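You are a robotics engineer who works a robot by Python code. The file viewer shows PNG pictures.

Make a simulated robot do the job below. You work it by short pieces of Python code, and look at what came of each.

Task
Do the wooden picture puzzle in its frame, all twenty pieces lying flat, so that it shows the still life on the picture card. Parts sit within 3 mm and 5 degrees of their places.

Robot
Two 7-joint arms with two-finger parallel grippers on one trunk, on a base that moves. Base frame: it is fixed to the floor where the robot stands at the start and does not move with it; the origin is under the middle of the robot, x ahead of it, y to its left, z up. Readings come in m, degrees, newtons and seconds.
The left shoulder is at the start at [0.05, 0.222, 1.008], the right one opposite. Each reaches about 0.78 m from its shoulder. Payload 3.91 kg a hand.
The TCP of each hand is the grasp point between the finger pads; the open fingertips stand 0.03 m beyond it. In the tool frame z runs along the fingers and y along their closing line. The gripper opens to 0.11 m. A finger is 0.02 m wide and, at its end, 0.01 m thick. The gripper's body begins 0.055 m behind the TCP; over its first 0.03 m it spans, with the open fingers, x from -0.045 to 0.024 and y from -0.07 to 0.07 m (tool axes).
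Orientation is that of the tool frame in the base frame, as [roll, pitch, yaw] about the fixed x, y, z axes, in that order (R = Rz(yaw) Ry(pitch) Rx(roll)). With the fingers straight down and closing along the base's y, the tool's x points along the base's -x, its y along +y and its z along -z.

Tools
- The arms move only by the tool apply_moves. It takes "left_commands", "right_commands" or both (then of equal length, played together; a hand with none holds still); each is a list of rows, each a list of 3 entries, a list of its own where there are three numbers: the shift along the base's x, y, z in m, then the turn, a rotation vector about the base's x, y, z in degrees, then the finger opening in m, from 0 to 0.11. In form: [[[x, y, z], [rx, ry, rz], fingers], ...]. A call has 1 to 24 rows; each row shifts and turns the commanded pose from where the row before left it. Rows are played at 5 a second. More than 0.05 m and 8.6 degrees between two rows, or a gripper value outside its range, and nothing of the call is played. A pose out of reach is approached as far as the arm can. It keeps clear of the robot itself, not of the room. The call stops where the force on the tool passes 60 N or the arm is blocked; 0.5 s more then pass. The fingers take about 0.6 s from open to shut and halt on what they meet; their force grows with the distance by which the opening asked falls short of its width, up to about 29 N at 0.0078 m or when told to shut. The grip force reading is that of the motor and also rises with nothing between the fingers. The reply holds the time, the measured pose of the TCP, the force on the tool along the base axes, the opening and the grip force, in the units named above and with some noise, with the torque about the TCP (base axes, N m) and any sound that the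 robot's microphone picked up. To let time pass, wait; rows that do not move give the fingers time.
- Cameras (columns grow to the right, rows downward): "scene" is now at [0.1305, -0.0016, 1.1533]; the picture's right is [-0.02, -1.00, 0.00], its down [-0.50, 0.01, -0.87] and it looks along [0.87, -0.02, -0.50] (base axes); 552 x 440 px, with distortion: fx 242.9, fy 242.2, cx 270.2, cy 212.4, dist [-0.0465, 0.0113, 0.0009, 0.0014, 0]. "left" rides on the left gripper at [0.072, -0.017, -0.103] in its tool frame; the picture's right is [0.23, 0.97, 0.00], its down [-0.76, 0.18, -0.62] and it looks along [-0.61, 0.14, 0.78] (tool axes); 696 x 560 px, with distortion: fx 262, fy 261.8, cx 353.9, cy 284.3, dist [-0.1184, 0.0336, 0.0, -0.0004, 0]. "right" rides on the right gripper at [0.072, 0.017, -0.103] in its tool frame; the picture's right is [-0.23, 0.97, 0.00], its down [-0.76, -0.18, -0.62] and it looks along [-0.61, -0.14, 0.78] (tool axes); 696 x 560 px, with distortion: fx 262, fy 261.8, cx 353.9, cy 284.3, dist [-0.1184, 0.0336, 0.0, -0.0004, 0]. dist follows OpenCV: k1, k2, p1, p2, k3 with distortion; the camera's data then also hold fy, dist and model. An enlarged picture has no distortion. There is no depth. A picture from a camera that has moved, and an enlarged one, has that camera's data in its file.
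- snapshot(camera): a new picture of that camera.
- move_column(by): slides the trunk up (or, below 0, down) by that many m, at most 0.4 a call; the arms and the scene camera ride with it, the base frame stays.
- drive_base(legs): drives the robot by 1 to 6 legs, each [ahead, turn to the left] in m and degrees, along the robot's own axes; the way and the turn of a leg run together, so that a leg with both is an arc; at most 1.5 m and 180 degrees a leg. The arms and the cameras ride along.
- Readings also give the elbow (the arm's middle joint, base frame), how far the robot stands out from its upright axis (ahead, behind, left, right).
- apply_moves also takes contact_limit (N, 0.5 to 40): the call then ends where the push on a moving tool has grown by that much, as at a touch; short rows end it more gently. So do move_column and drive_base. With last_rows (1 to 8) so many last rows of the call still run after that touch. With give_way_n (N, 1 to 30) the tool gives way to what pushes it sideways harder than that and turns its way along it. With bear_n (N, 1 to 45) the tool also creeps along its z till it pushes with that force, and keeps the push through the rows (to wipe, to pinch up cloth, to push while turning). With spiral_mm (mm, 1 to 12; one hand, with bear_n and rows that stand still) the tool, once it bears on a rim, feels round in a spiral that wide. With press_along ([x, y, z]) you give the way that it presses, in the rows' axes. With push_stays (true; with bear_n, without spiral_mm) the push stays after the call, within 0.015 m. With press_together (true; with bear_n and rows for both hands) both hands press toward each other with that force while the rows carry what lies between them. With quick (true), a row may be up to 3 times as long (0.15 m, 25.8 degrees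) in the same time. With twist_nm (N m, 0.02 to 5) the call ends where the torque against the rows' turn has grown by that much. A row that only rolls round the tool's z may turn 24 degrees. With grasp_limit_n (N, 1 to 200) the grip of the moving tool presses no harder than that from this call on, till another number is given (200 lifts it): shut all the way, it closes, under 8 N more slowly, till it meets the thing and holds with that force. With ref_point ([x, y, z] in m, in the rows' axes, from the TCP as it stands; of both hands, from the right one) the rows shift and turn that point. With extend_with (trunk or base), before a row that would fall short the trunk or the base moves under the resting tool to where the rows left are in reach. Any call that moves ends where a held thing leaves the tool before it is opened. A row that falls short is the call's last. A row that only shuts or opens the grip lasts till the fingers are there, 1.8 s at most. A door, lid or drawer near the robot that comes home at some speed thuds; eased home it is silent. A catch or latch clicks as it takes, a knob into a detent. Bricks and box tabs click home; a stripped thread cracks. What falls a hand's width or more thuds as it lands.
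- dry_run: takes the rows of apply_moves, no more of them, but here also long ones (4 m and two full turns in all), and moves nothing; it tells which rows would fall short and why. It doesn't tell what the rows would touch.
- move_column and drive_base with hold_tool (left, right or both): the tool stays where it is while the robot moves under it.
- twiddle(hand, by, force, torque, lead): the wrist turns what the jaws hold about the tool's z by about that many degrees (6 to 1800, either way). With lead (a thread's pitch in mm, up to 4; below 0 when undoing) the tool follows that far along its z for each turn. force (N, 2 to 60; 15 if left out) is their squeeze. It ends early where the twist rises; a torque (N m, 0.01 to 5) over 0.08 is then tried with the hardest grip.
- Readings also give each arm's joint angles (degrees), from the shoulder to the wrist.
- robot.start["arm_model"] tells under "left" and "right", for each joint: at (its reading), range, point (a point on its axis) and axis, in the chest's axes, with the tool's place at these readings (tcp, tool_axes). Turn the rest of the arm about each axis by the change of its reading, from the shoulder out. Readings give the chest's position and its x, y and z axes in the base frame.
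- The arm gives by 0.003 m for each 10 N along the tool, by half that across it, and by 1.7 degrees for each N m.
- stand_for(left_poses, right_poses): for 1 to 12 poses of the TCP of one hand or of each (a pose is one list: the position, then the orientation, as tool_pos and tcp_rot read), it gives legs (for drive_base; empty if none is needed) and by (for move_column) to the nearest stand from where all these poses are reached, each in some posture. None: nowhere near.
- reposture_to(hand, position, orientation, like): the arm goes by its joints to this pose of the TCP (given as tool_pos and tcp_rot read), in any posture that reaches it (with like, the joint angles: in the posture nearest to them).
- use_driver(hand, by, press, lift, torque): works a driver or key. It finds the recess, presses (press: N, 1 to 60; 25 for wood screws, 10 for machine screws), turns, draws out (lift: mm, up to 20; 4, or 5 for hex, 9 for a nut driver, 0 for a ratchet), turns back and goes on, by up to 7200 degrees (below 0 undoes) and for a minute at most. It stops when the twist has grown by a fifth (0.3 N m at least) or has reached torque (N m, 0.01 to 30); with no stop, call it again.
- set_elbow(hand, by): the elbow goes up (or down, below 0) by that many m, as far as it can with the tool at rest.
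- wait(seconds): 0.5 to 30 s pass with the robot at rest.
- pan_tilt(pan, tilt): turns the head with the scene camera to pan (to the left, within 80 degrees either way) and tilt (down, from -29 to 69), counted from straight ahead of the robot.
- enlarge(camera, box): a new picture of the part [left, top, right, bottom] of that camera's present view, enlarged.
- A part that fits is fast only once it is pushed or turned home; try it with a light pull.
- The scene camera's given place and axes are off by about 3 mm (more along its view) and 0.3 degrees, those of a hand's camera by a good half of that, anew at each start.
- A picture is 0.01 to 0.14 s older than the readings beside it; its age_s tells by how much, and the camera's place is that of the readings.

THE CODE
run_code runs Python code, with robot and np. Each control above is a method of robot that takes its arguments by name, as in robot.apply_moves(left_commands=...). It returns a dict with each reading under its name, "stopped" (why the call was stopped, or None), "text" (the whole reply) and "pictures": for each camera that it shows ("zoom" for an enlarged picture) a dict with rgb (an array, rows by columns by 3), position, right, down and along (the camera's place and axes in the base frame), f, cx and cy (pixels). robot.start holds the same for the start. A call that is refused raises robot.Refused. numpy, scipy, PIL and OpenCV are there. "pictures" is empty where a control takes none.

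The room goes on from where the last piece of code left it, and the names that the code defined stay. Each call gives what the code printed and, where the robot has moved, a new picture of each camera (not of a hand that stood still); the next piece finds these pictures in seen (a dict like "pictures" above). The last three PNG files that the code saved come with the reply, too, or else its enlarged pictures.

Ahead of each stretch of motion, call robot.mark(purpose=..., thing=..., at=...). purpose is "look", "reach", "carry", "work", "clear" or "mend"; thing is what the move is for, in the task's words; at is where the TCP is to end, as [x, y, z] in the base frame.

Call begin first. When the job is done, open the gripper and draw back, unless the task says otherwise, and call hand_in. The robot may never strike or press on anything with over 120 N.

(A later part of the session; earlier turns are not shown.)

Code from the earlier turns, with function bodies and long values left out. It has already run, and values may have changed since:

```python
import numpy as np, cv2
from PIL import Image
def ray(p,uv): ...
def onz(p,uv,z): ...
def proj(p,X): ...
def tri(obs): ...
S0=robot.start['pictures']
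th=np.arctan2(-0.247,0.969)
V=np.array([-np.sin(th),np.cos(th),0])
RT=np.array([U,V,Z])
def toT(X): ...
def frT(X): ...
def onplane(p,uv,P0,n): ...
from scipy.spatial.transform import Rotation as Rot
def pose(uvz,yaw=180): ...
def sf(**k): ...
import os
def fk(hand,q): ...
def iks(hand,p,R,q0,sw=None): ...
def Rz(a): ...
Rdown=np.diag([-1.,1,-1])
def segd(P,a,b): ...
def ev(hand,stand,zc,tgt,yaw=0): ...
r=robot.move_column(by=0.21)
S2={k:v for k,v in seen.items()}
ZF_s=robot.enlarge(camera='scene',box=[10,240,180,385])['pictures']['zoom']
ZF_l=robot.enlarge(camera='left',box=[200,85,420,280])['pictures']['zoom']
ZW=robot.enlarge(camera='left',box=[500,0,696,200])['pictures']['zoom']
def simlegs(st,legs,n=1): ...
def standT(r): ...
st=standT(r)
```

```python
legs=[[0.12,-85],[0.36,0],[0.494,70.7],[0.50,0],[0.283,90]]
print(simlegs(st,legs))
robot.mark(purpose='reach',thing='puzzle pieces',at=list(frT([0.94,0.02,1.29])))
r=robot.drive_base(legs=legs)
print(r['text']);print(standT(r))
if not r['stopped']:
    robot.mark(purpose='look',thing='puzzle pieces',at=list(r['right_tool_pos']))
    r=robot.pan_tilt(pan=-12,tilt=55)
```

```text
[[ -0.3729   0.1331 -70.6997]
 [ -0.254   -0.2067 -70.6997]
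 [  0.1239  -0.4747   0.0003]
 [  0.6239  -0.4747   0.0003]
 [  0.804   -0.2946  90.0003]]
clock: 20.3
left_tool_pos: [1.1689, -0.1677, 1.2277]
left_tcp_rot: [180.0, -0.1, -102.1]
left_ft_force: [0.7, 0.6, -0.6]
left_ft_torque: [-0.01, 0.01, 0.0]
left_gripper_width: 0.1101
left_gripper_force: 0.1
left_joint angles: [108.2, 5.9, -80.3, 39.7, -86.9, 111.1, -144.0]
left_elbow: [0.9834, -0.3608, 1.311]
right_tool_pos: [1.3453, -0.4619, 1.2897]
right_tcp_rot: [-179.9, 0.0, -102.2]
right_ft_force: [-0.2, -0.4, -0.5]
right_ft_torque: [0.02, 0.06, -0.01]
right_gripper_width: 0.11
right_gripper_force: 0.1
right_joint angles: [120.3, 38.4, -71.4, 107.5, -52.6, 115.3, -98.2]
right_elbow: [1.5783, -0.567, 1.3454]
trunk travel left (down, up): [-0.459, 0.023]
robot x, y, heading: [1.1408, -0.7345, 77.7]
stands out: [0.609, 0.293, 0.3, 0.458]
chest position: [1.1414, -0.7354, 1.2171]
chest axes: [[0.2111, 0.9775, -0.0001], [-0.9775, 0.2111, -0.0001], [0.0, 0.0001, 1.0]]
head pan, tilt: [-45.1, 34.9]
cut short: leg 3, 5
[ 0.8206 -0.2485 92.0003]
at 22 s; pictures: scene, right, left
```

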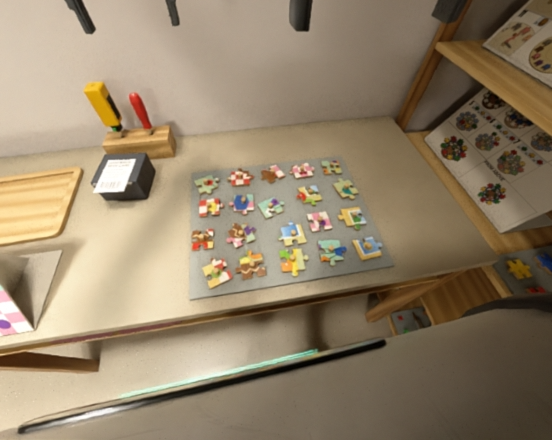

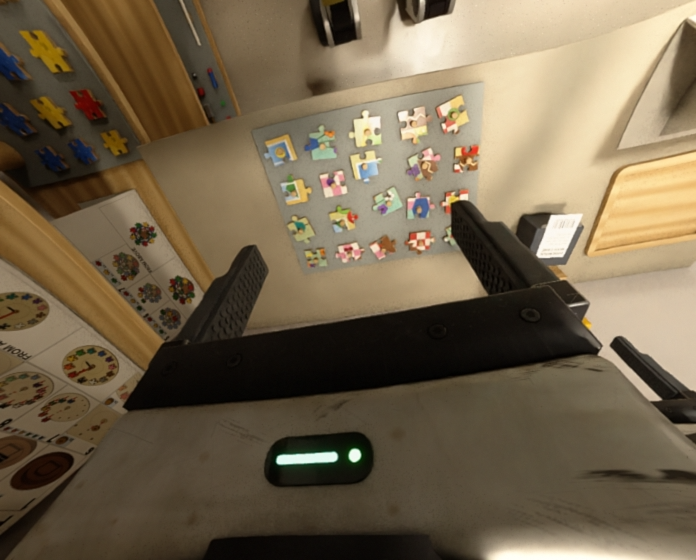

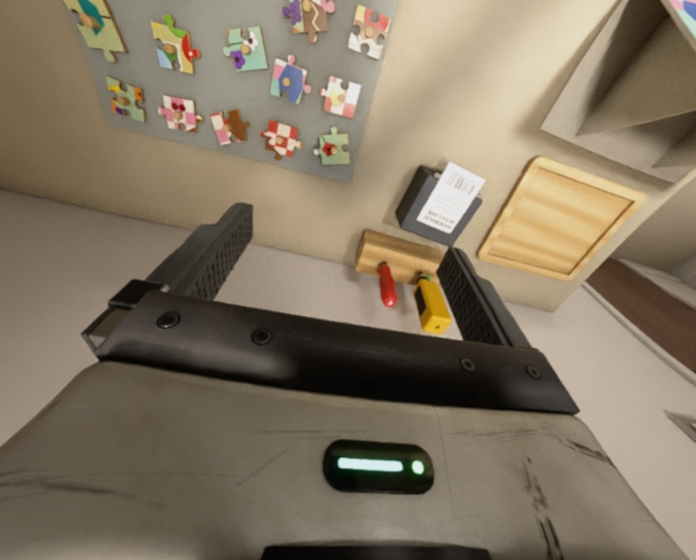

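```python
S3=dict(seen)
print('frame corners',toT(onz(S3['left'],[(543,172),(631,200),(566,272),(487,255)],0.822)))
print('table edge',toT(onz(S3['scene'],[(0,347),(250,305),(498,256),(392,117)],0.803)))
kn_s=[(206,184),(240,176),(273,173),(303,170),(331,166),(210,205),(243,202),(272,206),(309,194),(346,187),(203,238),(241,234),(292,233),(319,219),(354,215),(216,271),(251,264),(293,259),(332,250),(369,247)]
KN=toT(onz(S3['scene'],kn_s,0.82));print(KN[:,:2])
def zoomat(cam,p,X,fac=6):
    H,W=p['rgb'].shape[:2];c=proj(p,X)[0];w=W/fac/2;h=H/fac/2
    c=np.clip(c,[w,h],[W-w,H-h])
    box=[int(round(c[0]-w)),int(round(c[1]-h)),int(round(c[0]+w)),int(round(c[1]+h))]
    return robot.enlarge(camera=cam,box=box)['pictures']['zoom']
def rect(p,c,z,half,res,interp=cv2.INTER_CUBIC):
    # top view in table axes: u to right, v up
    hx,hy=(half,half) if np.isscalar(half) else half
    nx=int(round(2*hx/res));ny=int(round(2*hy/res))
    gx=c[0]+(np.arange(nx)-(nx-1)/2)*res;gy=c[1]-(np.arange(ny)-(ny-1)/2)*res
    G=np.stack([*np.meshgrid(gx,gy),np.full((ny,nx),z)],-1).reshape(-1,3)
    uv=proj(p,frT(G)).reshape(ny,nx,2).astype(np.float32)
    return cv2.remap(p['rgb'],uv[...,0],uv[...,1],interp,borderMode=cv2.BORDER_CONSTANT)
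PZ={'scene':[],'right':[],'left':[]}
for i in range(20):
    X=frT([KN[i,0],KN[i,1],0.815])
    for cam in PZ:
        uv=proj(S3[cam],X)[0]
        if 20<uv[0]<S3[cam]['rgb'].shape[1]-20 and 20<uv[1]<S3[cam]['rgb'].shape[0]-20:
            PZ[cam].append(zoomat(cam,S3[cam],X))
        else: PZ[cam].append(None)
def sheet(ims,nc,labels=None):
    h,w=ims[0].shape[:2];nr=-(-len(ims)//nc);o=np.zeros((nr*h,nc*w,3),np.uint8)
    for i,im in enumerate(ims):
        im=im.copy()
        cv2.putText(im,str(labels[i] if labels is not None else i),(3,18),0,0.6,(255,255,255),2)
        o[i//nc*h:(i//nc+1)*h,i%nc*w:(i%nc+1)*w]=im
    return o
for cam,fn in zip(PZ,'abc'):
    ims=[rect(PZ[cam][i],KN[i],0.815,0.052,0.0004) if PZ[cam][i] is not None else np.zeros((260,260,3),np.uint8) for i in range(20)]
    Image.fromarray(sheet(ims,5)).save(fn+'.png')
```

```text
frame corners [[0.3374 0.2576 0.822 ]
 [0.1057 0.2461 0.822 ]
 [0.1052 0.4451 0.822 ]
 [0.3429 0.4602 0.822 ]]
table edge [[ 0.3152 -0.0047  0.803 ]
 [ 0.812  -0.0029  0.803 ]
 [ 1.4108  0.0039  0.803 ]
 [ 1.4137  0.5742  0.803 ]]
[[0.732  0.337 ]
 [0.8286 0.3509]
 [0.9233 0.3464]
 [1.0114 0.3435]
 [1.0972 0.3458]
 [0.741  0.2611]
 [0.8271 0.2561]
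 [0.8999 0.2302]
 [1.005  0.253 ]
 [1.1124 0.2601]
 [0.7215 0.1648]
 [0.812  0.1605]
 [0.9331 0.1424]
 [1.0085 0.1704]
 [1.0998 0.167 ]
 [0.7484 0.0767]
 [0.826  0.0802]
 [0.9204 0.0761]
 [1.0139 0.0825]
 [1.1015 0.0749]]
at 22 s; pictures: a.png, b.png, c.png
```

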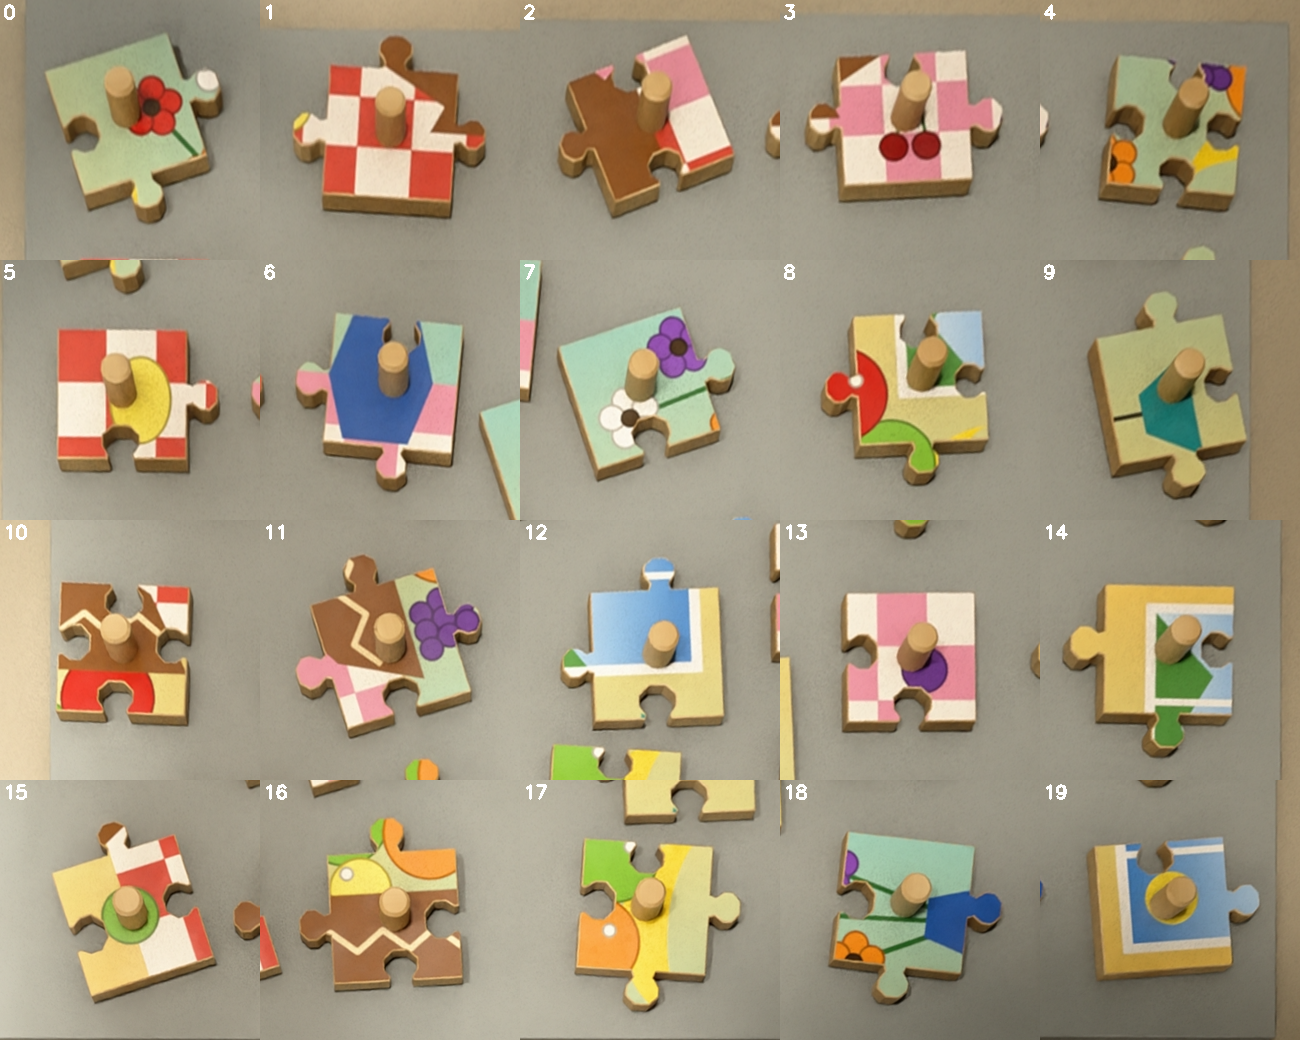

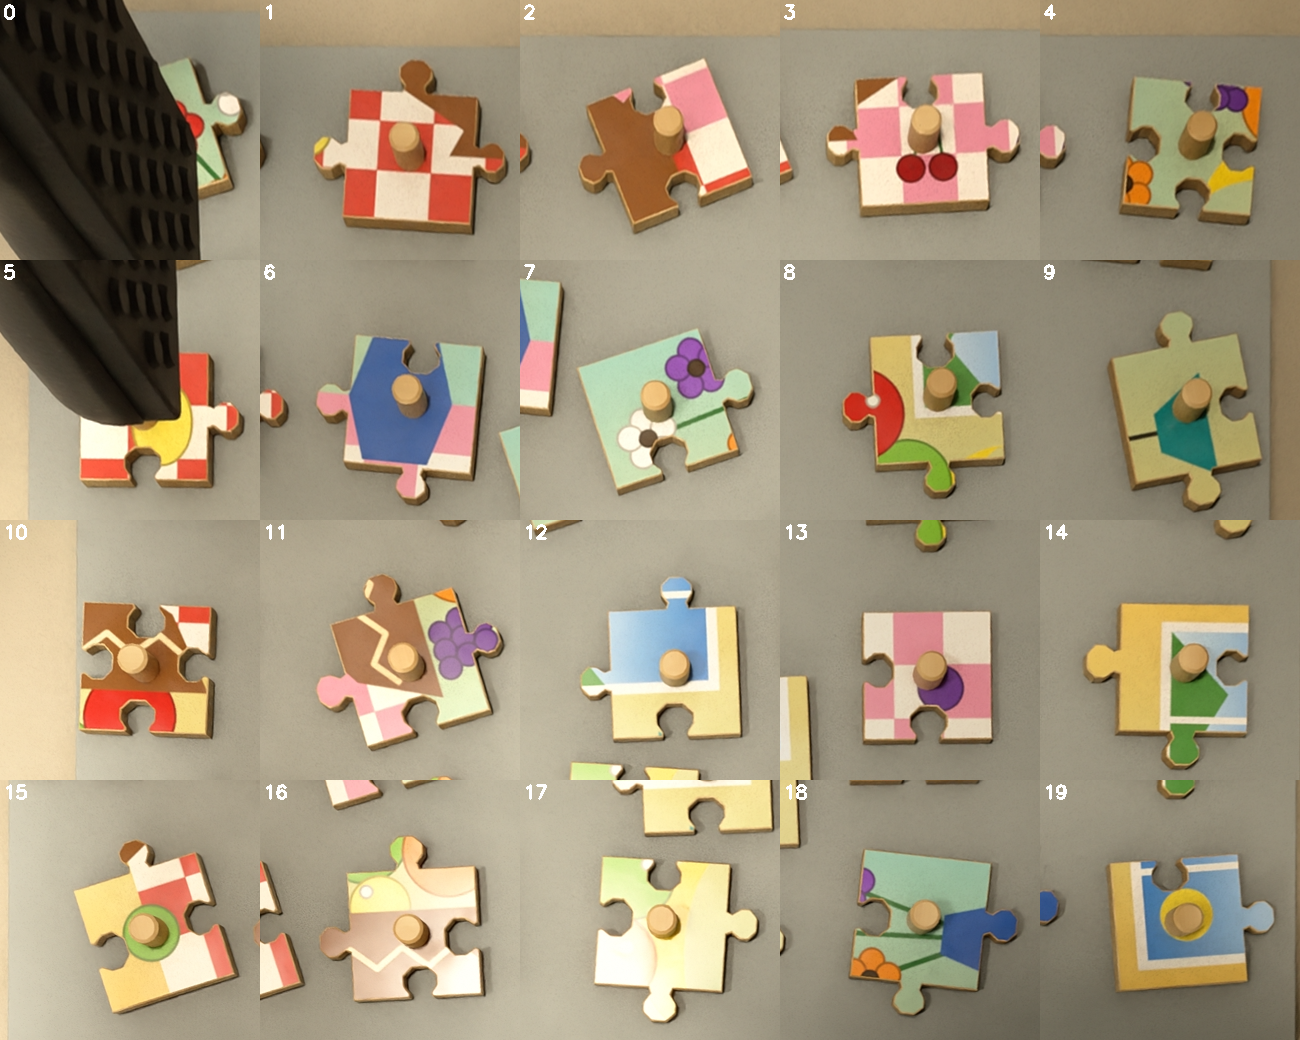

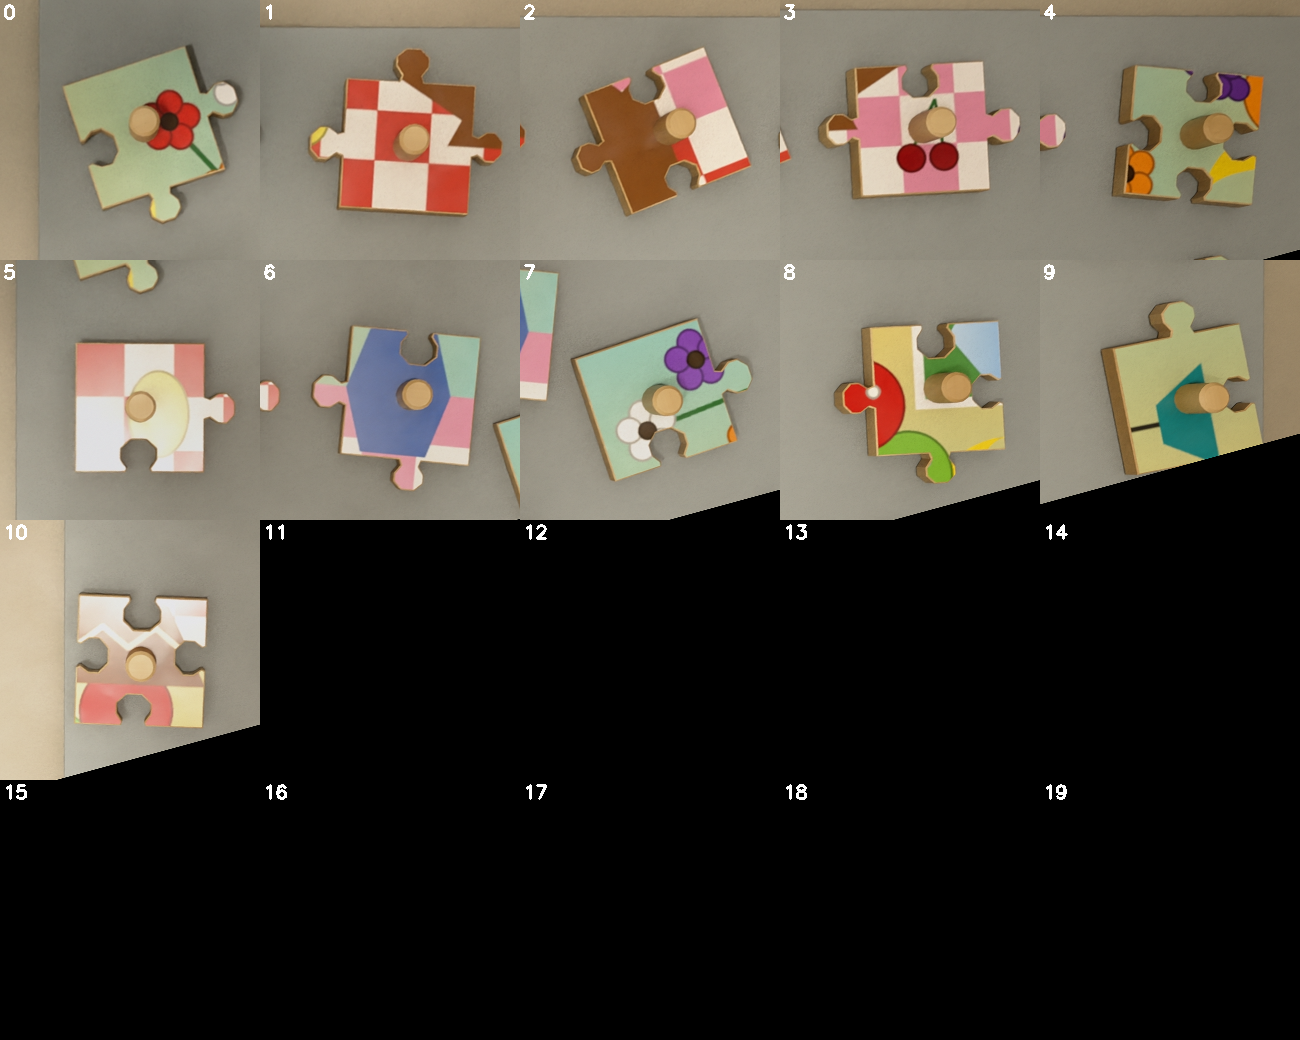

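```python
ZF_l2=robot.enlarge(camera='left',box=[465,135,660,295])['pictures']['zoom']
ims=[rect(p,(0.211,0.354),0.82,(0.17,0.14),0.0005) for p in (ZF_s,ZF_l,ZF_l2)]
for im in ims:
    for du in (-.13,.13):
        for dv in (-.104,.104):
            q=Rz(1.4)[:2,:2]@[du,dv]
            cv2.drawMarker(im,(int(round(339.5+q[0]/0.0005)),int(round(279.5-q[1]/0.0005))),(255,0,0),cv2.MARKER_CROSS,12,1)
Image.fromarray(sheet(ims,2)).save('a.png')
```

```text
at 22 s; pictures: a.png
```

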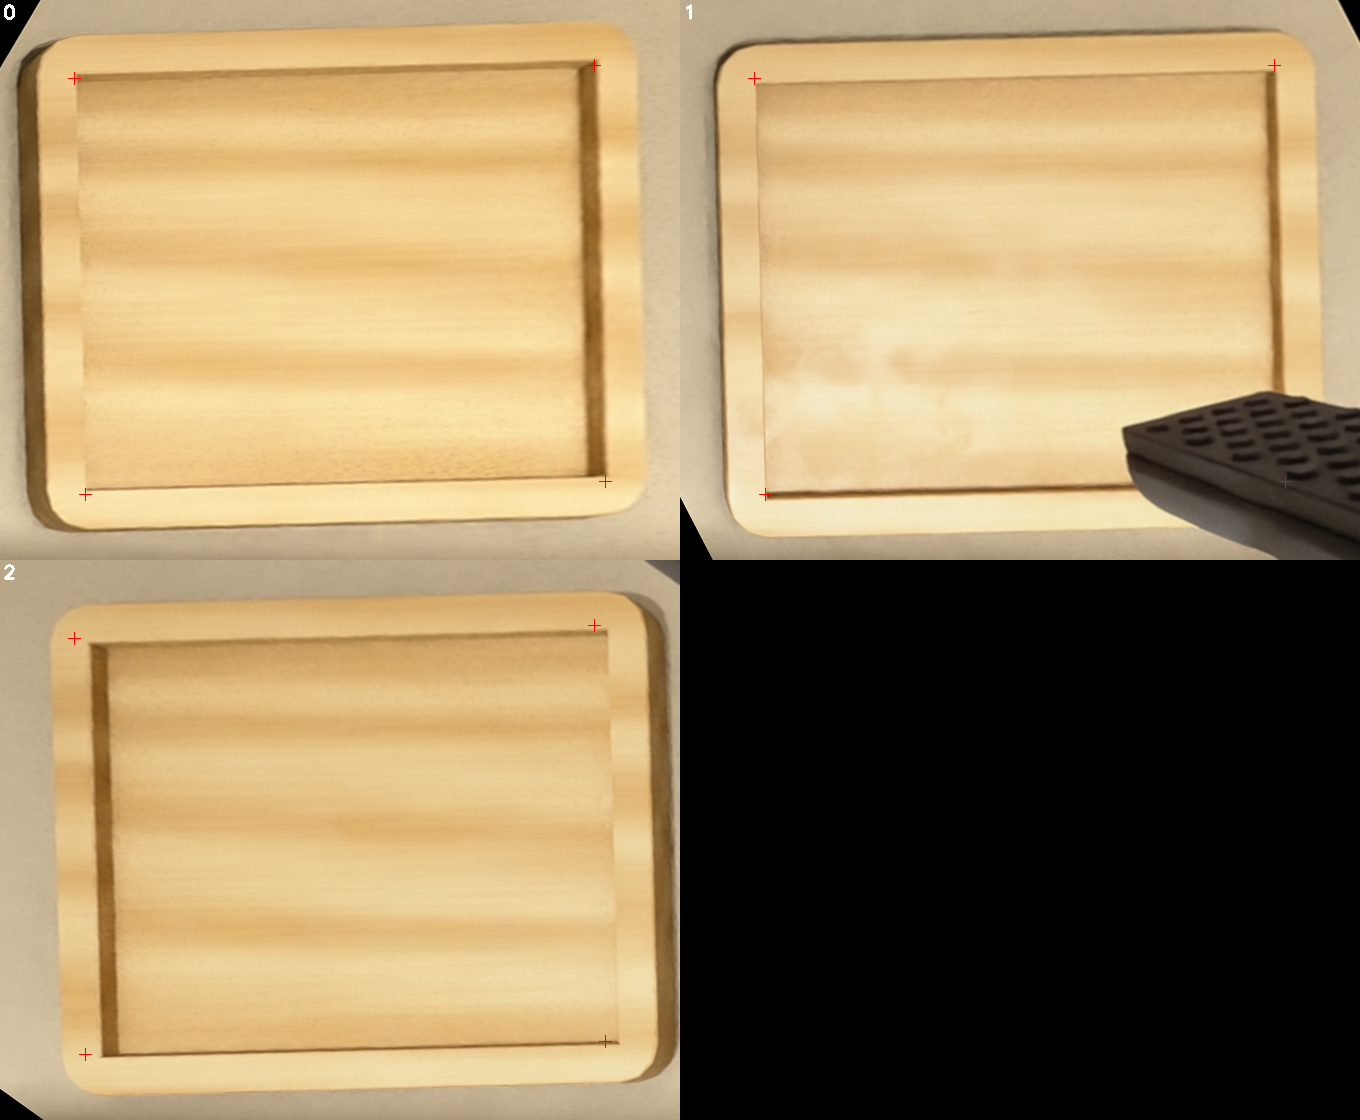

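```python
for n,a,b in [('yellow top',(95,86),(436,326)),('red top',(135,94),(390,303)),('box corner',(104,155),(450,243)),('box c2',(146,155),(398,222))]:
    X,e=tri([(S3['scene'],a),(S3['left'],b)]);print(n,toT(X),e)
st=standT(r);print(st)
legs=[[-0.12,53]]
print(simlegs(st,legs))
robot.mark(purpose='reach',thing='puzzle piece (top left corner)',at=list(frT([0.70,-0.06,1.29])))
r=robot.drive_base(legs=legs)
print(r['text']);print(standT(r))
```

```text
yellow top [0.504  0.5196 1.0296] [array([0.6, 0.1]), array([0.7, 0.2])]
red top [0.5901 0.5116 1.003 ] [array([-0.1,  0. ]), array([-0.1, -0. ])]
box corner [0.4775 0.4262 0.8901] [array([ 2., -0.]), array([2.5, 0.4])]
box c2 [0.5888 0.4154 0.8822] [array([ 2.2, -0.4]), array([3.1, 0.2])]
[ 0.8206 -0.2484 92.0003]
[[  0.8758  -0.3501 145.0003]]
clock: 24.7
left_tool_pos: [0.735, -0.4807, 1.2287]
left_tcp_rot: [179.9, 0.0, -49.5]
left_ft_force: [-0.3, 0.5, -0.7]
left_ft_torque: [0.0, 0.01, 0.0]
left_gripper_width: 0.1101
left_gripper_force: 0.0
left_joint angles: [108.2, 5.8, -80.3, 39.5, -86.9, 111.1, -144.1]
left_elbow: [0.7766, -0.746, 1.3125]
right_tool_pos: [1.0752, -0.5204, 1.2891]
right_tcp_rot: [-180.0, -0.1, -49.4]
right_ft_force: [0.0, 0.2, 0.4]
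right_ft_torque: [0.02, -0.03, 0.0]
right_gripper_width: 0.11
right_gripper_force: 0.0
right_joint angles: [120.3, 38.3, -71.4, 107.5, -52.6, 115.2, -98.1]
right_elbow: [1.2988, -0.3954, 1.3462]
trunk travel left (down, up): [-0.459, 0.023]
robot x, y, heading: [1.1676, -0.8462, 130.6]
stands out: [0.608, 0.293, 0.3, 0.458]
chest position: [1.1681, -0.848, 1.2176]
chest axes: [[-0.6488, 0.7609, 0.0003], [-0.7609, -0.6488, -0.0001], [0.0001, -0.0003, 1.0]]
head pan, tilt: [-11.9, 55.0]
[  0.8742  -0.3501 144.9003]
at 25 s; pictures: scene, right, left
```

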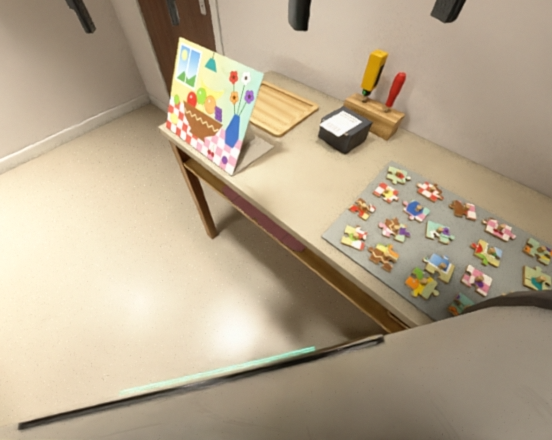

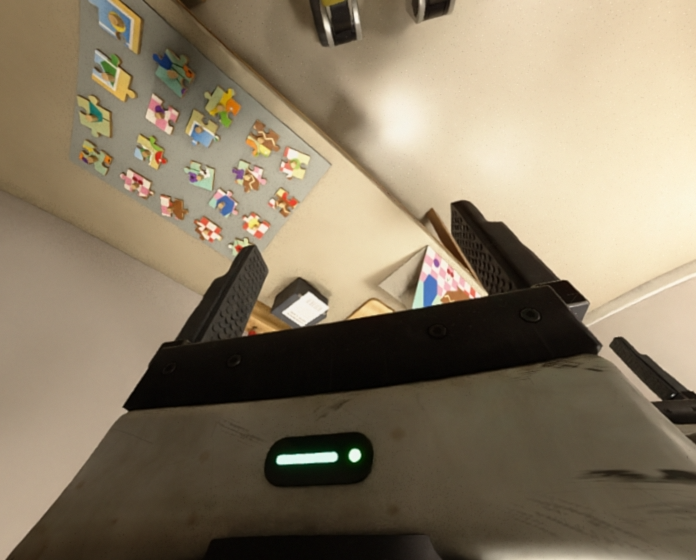

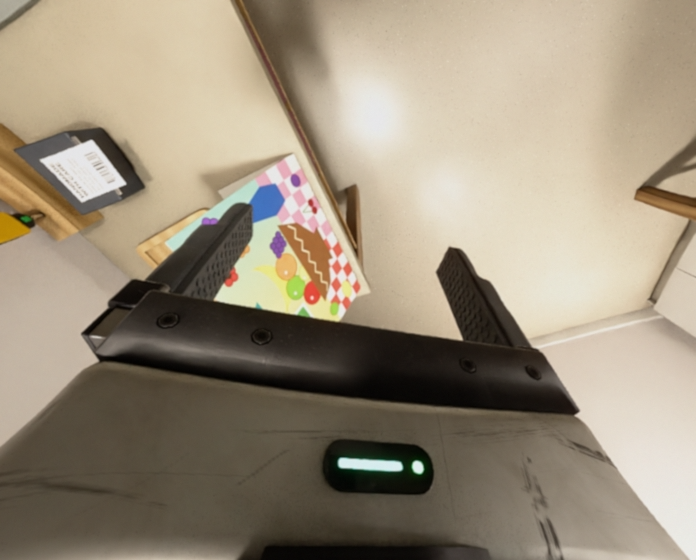

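```python
S4=dict(seen)
ZC=robot.enlarge(camera='scene',box=[125,30,310,180])['pictures']['zoom']
ZT=robot.enlarge(camera='scene',box=[150,120,420,340])['pictures']['zoom']
ZBx=robot.enlarge(camera='scene',box=[290,40,430,160])['pictures']['zoom']
```

```text
at 25 s; pictures: 082_zoom.png, 083_zoom.png, 084_zoom.png
```

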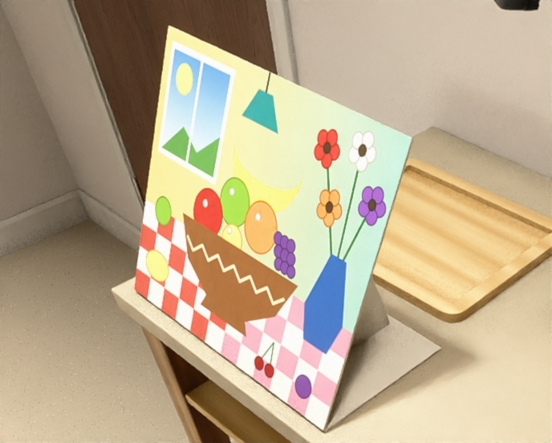

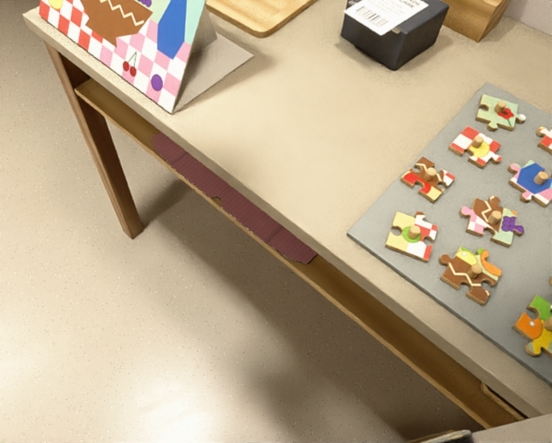

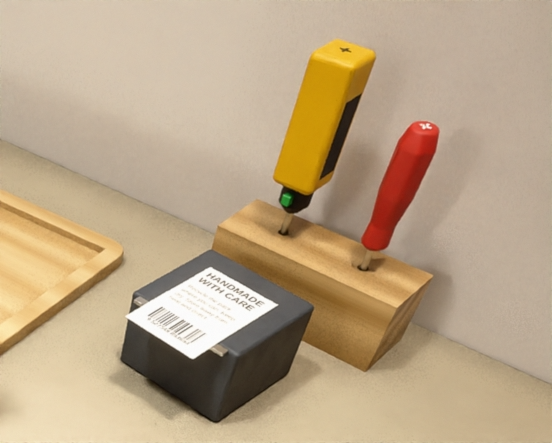

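```python
THD=np.degrees(th)
def Rtool(phi): # camera azimuth phi in table axes -> tool rotation in base frame
    return Rz(phi+THD-180)@Rdown
def curR(r,h='right'): return Rot.from_euler('xyz',r[h+'_tcp_rot'],degrees=True).as_matrix()
def curphi(r):
    x=RT@curR(r)[:,0];return np.degrees(np.arctan2(x[1],x[0]))%360
print(curphi(r),toT(r['right_tool_pos']))
d=frT([1.10,0.075,0.92])-r['right_tool_pos']
n=12
rows=[[list(d/n),[0,0,(225-curphi(r))/n],0.04]]*n
dr=robot.dry_run(right_commands=rows);print(dr['text']);print(dr.keys())
d=frT([0.90,0.23,0.92])-r['right_tool_pos']
rows=[[list(d/n),[0,0,(225-curphi(r))/n],0.04]]*n
dr=robot.dry_run(right_commands=rows);print(dr['text'])
```

```text
324.9002774491856 [ 0.7042 -0.0572  1.2891]
right hand would fall short: row 5, 6, 7, 8, 9, 10, 11, 12 (row 5: joint 4 at its end (1 is at the shoulder); short by 0.034 m and 6.0 degrees; another posture of the arm reaches the last pose; with extend_with the robot looks for a place from which the rows are in reach)
dict_keys(['stopped', 'text', 'right hand would fall short', 'pictures'])
every row is in reach
at 25 s; pictures: scene
```

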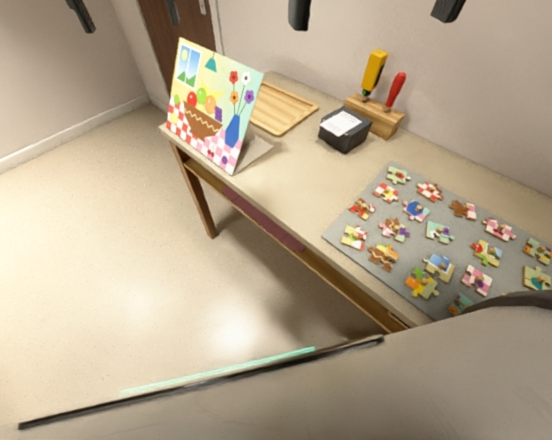

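```python
from scipy.interpolate import BSpline
LOG=[]
def mkrows(r,wps,phi,grip,g0=None,step=0.045,rot=8.3,rotspan=(0,1),minrows=2,Rgoal=None,dphi=None):
    """smooth path in table axes from the present TCP by control points wps; hand ends upright at azimuth phi"""
    P=np.array([toT(r['right_tool_pos'])]+[np.array(w,float) for w in wps])
    k=min(2,len(P)-1)
    kn=np.r_[[0]*k,np.linspace(0,1,len(P)-k+1),[1]*k]
    C=BSpline(kn,P,k)(np.linspace(0,1,400));s=np.r_[0,np.cumsum(np.linalg.norm(np.diff(C,axis=0),axis=1))]
    R0=curR(r)
    if dphi is None: dphi=(phi-curphi(r)+180)%360-180
    Rg=Rtool(phi) if Rgoal is None else Rgoal
    tilt=Rot.from_matrix(Rg@(Rz(dphi)@R0).T).as_rotvec()
    for n in range(minrows,60):
        t=np.linspace(0,1,n+1);a=min(0.25,2/n)
        e=np.where(t<a,t*t/(2*a),np.where(t>1-a,1-a-(1-t)**2/(2*a),t-a/2))/(1-a)
        X=np.stack([np.interp(e*s[-1],s,C[:,j]) for j in range(3)],1)
        f=np.clip((t-rotspan[0])/(rotspan[1]-rotspan[0]),0,1) if rotspan!=(0,1) else (e if abs(dphi)<120 else t)
        if np.linalg.norm(np.diff(X,axis=0),axis=1).max()<=step and np.abs(np.diff(f)).max()*(abs(dphi)+np.degrees(np.linalg.norm(tilt)))<=rot: break
    Rs=[Rot.from_rotvec(tilt*x).as_matrix()@Rz(dphi*x)@R0 for x in f]
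    if g0 is None: g0=grip
    rows=[]
    for i in range(n):
        g=g0+(grip-g0)*min(1,(i+1)/max(1,n*0.6))
        rows.append([list(map(float,(X[i+1]-X[i])@RT)),list(map(float,np.degrees(Rot.from_matrix(Rs[i+1]@Rs[i].T).as_rotvec()))),float(g)])
    return rows,X,Rs
def brief(r):
    print('TCP',toT(r['right_tool_pos']),'phi %.2f'%curphi(r),'rot',r['right_tcp_rot'],'F',r['right_ft_force'],'w',r['right_gripper_width'],r['right_gripper_force'],'\n q',r['right_joint angles'],'elbow',toT(r['right_elbow']),'chest z',r['chest position'][2],'stand',standT(r),'stop',r['stopped'])
def play(rows,**k):
    global r
    for i in range(0,len(rows),24):
        r=robot.apply_moves(right_commands=rows[i:i+24],**k);LOG.append({a:b for a,b in r.items() if a!='pictures'})
        if r['stopped']: break
    return r
tgt=[0.902,0.228,0.90]
rows,X,Rs=mkrows(r,[[0.88,0.22,1.10],tgt],205,0.036,g0=0.11)
print(len(rows),robot.dry_run(right_commands=rows)['text'])
robot.mark(purpose='reach',thing='puzzle piece (top right corner)',at=list(frT(tgt)))
play(rows);print(r['text']);brief(r)
```

```text
17 every row is in reach
clock: 28.4
left_tool_pos: [0.735, -0.4807, 1.2286]
left_tcp_rot: [179.9, 0.0, -49.5]
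left_ft_force: [-1.1, -0.5, -0.4]
left_ft_torque: [0.01, -0.04, -0.01]
left_gripper_width: 0.1101
left_gripper_force: 0.1
left_joint angles: [108.3, 5.6, -80.3, 39.2, -86.9, 111.3, -144.3]
left_elbow: [0.7797, -0.7431, 1.3117]
right_tool_pos: [1.3362, -0.2935, 0.9]
right_tcp_rot: [179.9, 0.1, -169.5]
right_ft_force: [0.0, 0.2, -0.7]
right_ft_torque: [-0.02, 0.0, 0.0]
right_gripper_width: 0.0367
right_gripper_force: 0.1
right_joint angles: [90.4, 93.3, -114.8, 103.6, -96.2, 66.4, -48.4]
right_elbow: [1.5303, -0.4715, 1.2043]
right joints allow a turn about the tool's z of: [220.0, -120.0]
trunk travel left (down, up): [-0.459, 0.023]
robot x, y, heading: [1.1677, -0.8463, 130.6]
stands out: [0.609, 0.293, 0.299, 0.573]
chest position: [1.1696, -0.8476, 1.216]
chest axes: [[-0.649, 0.7607, 0.0], [-0.7607, -0.649, 0.0], [0.0, 0.0, 1.0]]
head pan, tilt: [-11.9, 55.0]
TCP [0.901  0.2271 0.9   ] phi 204.80 rot [179.9, 0.1, -169.5] F [0.0, 0.2, -0.7] w 0.0367 0.1 
 q [90.4, 93.3, -114.8, 103.6, -96.2, 66.4, -48.4] elbow [1.1331 0.1026 1.2043] chest z 1.216 stand [  0.8743  -0.3502 144.9003] stop None
at 28 s; pictures: scene, right
```

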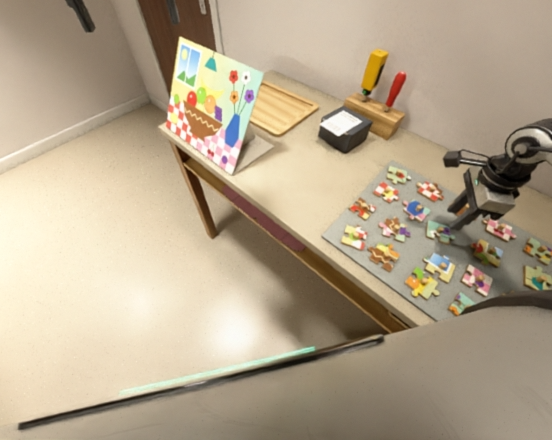

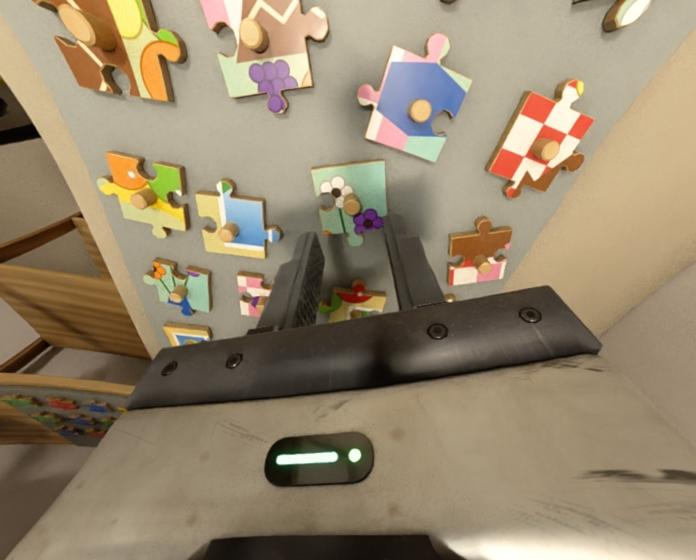

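```python
S5=dict(seen);R5=r
ZH=robot.enlarge(camera='scene',box=[420,110,552,250])['pictures']['zoom']
Z7=zoomat('right',S5['right'],frT([KN[7,0],KN[7,1],0.815]),5)
Z6=zoomat('right',S5['right'],frT([KN[6,0],KN[6,1],0.815]),4)
for k in ('position','right','down','along','f','cx','cy'): print(k,S5['right'][k],Z7[k])
print(curR(r).T@(S5['right']['position']-r['right_tool_pos']))
print([ (robot.snapshot(camera='right')['pictures']['right']['position']) for i in range(4)])
Image.fromarray(ZH['rgb']).save('a.png');Image.fromarray(Z7['rgb']).save('b.png');Image.fromarray(Z6['rgb']).save('c.png')
```

```text
position [ 1.2637 -0.2913  1.0021] [ 1.2637 -0.2913  1.0021]
right [0.0483 0.9988 0.0028] [0.0483 0.9988 0.0028]
down [ 0.7809 -0.0395  0.6234] [ 0.7809 -0.0395  0.6234]
along [ 0.6228 -0.028  -0.7819] [ 0.6228 -0.028  -0.7819]
f 262.0 1248.5
cx 353.9 319.5
cy 284.3 682.8
[ 0.0707  0.0156 -0.1022]
[array([ 1.2637, -0.2913,  1.0021]), array([ 1.2637, -0.2913,  1.0021]), array([ 1.2637, -0.2913,  1.0021]), array([ 1.2637, -0.2913,  1.0021])]
at 28 s; pictures: a.png, b.png, c.png
```

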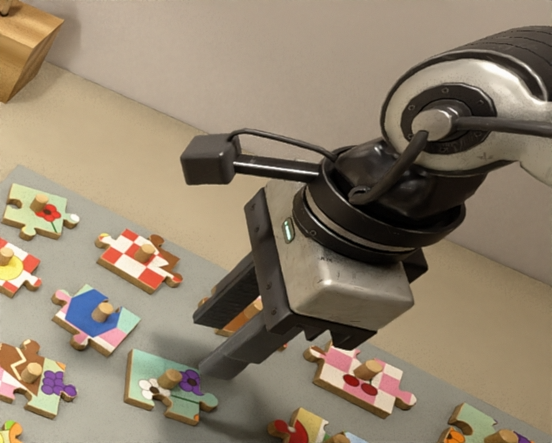

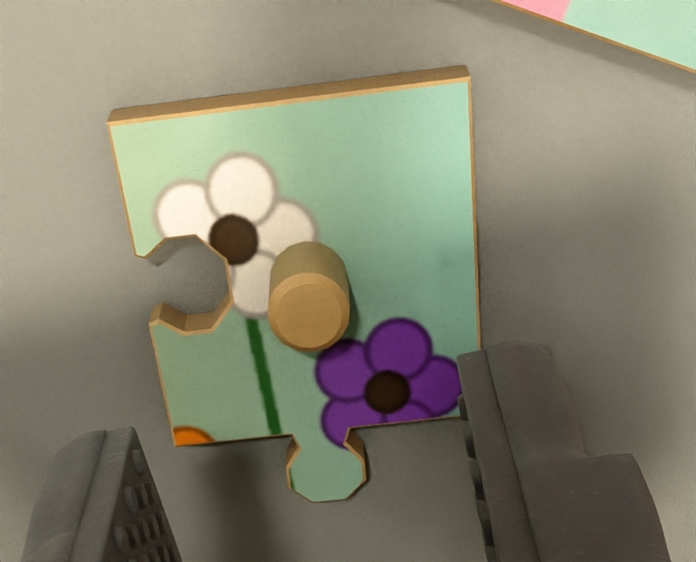

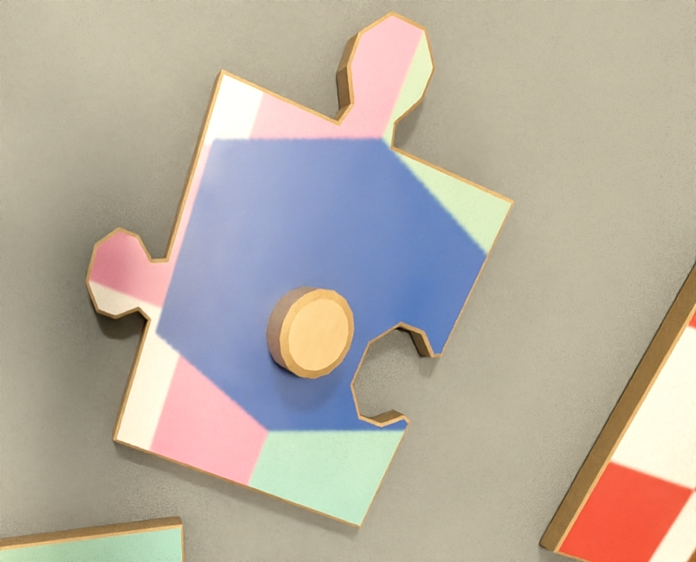

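```python
for rr,pp in ((robot.start,S0['right']),(R5,S5['right'])):
    print(curR(rr).T@(pp['position']-np.array(rr['right_tool_pos'])), curR(rr).T@pp['along'],curR(rr).T@pp['right'])
def zoomfit(cam,p,pts,marg=6,maxfac=6):
    H,W=p['rgb'].shape[:2];uv=proj(p,pts);lo=uv.min(0)-marg;hi=uv.max(0)+marg
    c=(lo+hi)/2;s=max((hi-lo)[0]/W,(hi-lo)[1]/H,1/maxfac);s=min(s,1)
    w,h=W*s/2,H*s/2;c=np.clip(c,[w,h],[W-w,H-h])
    return robot.enlarge(camera=cam,box=[int(round(c[0]-w)),int(round(c[1]-h)),int(round(c[0]+w)),int(round(c[1]+h))])['pictures']['zoom']
def ring(c,z,rad=0.043): 
    a=np.radians(np.arange(0,360,30));return frT(np.c_[c[0]+rad*np.cos(a),c[1]+rad*np.sin(a),np.full(12,z)])
H5={}
for i in (1,2,6,7,11,12,16,17,18): H5[i]=zoomfit('right',S5['right'],ring(KN[i],0.815),2)
Image.fromarray(rect(H5[6],KN[6],0.815,0.05,0.0001)).save('a.png')
Image.fromarray(rect(H5[7],KN[7],0.815,0.05,0.0001)).save('b.png')
Image.fromarray(sheet([rect(H5[i],KN[i],0.815,0.052,0.0003) for i in H5],3,list(H5))).save('c.png')
```

```text
[ 0.0704  0.0171 -0.1026] [-0.6069 -0.1401  0.7824] [-0.2269  0.9739 -0.0016]
[ 0.0707  0.0156 -0.1022] [-0.6059 -0.1424  0.7827] [-0.2295  0.9733 -0.0007]
at 28 s; pictures: a.png, b.png, c.png
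```

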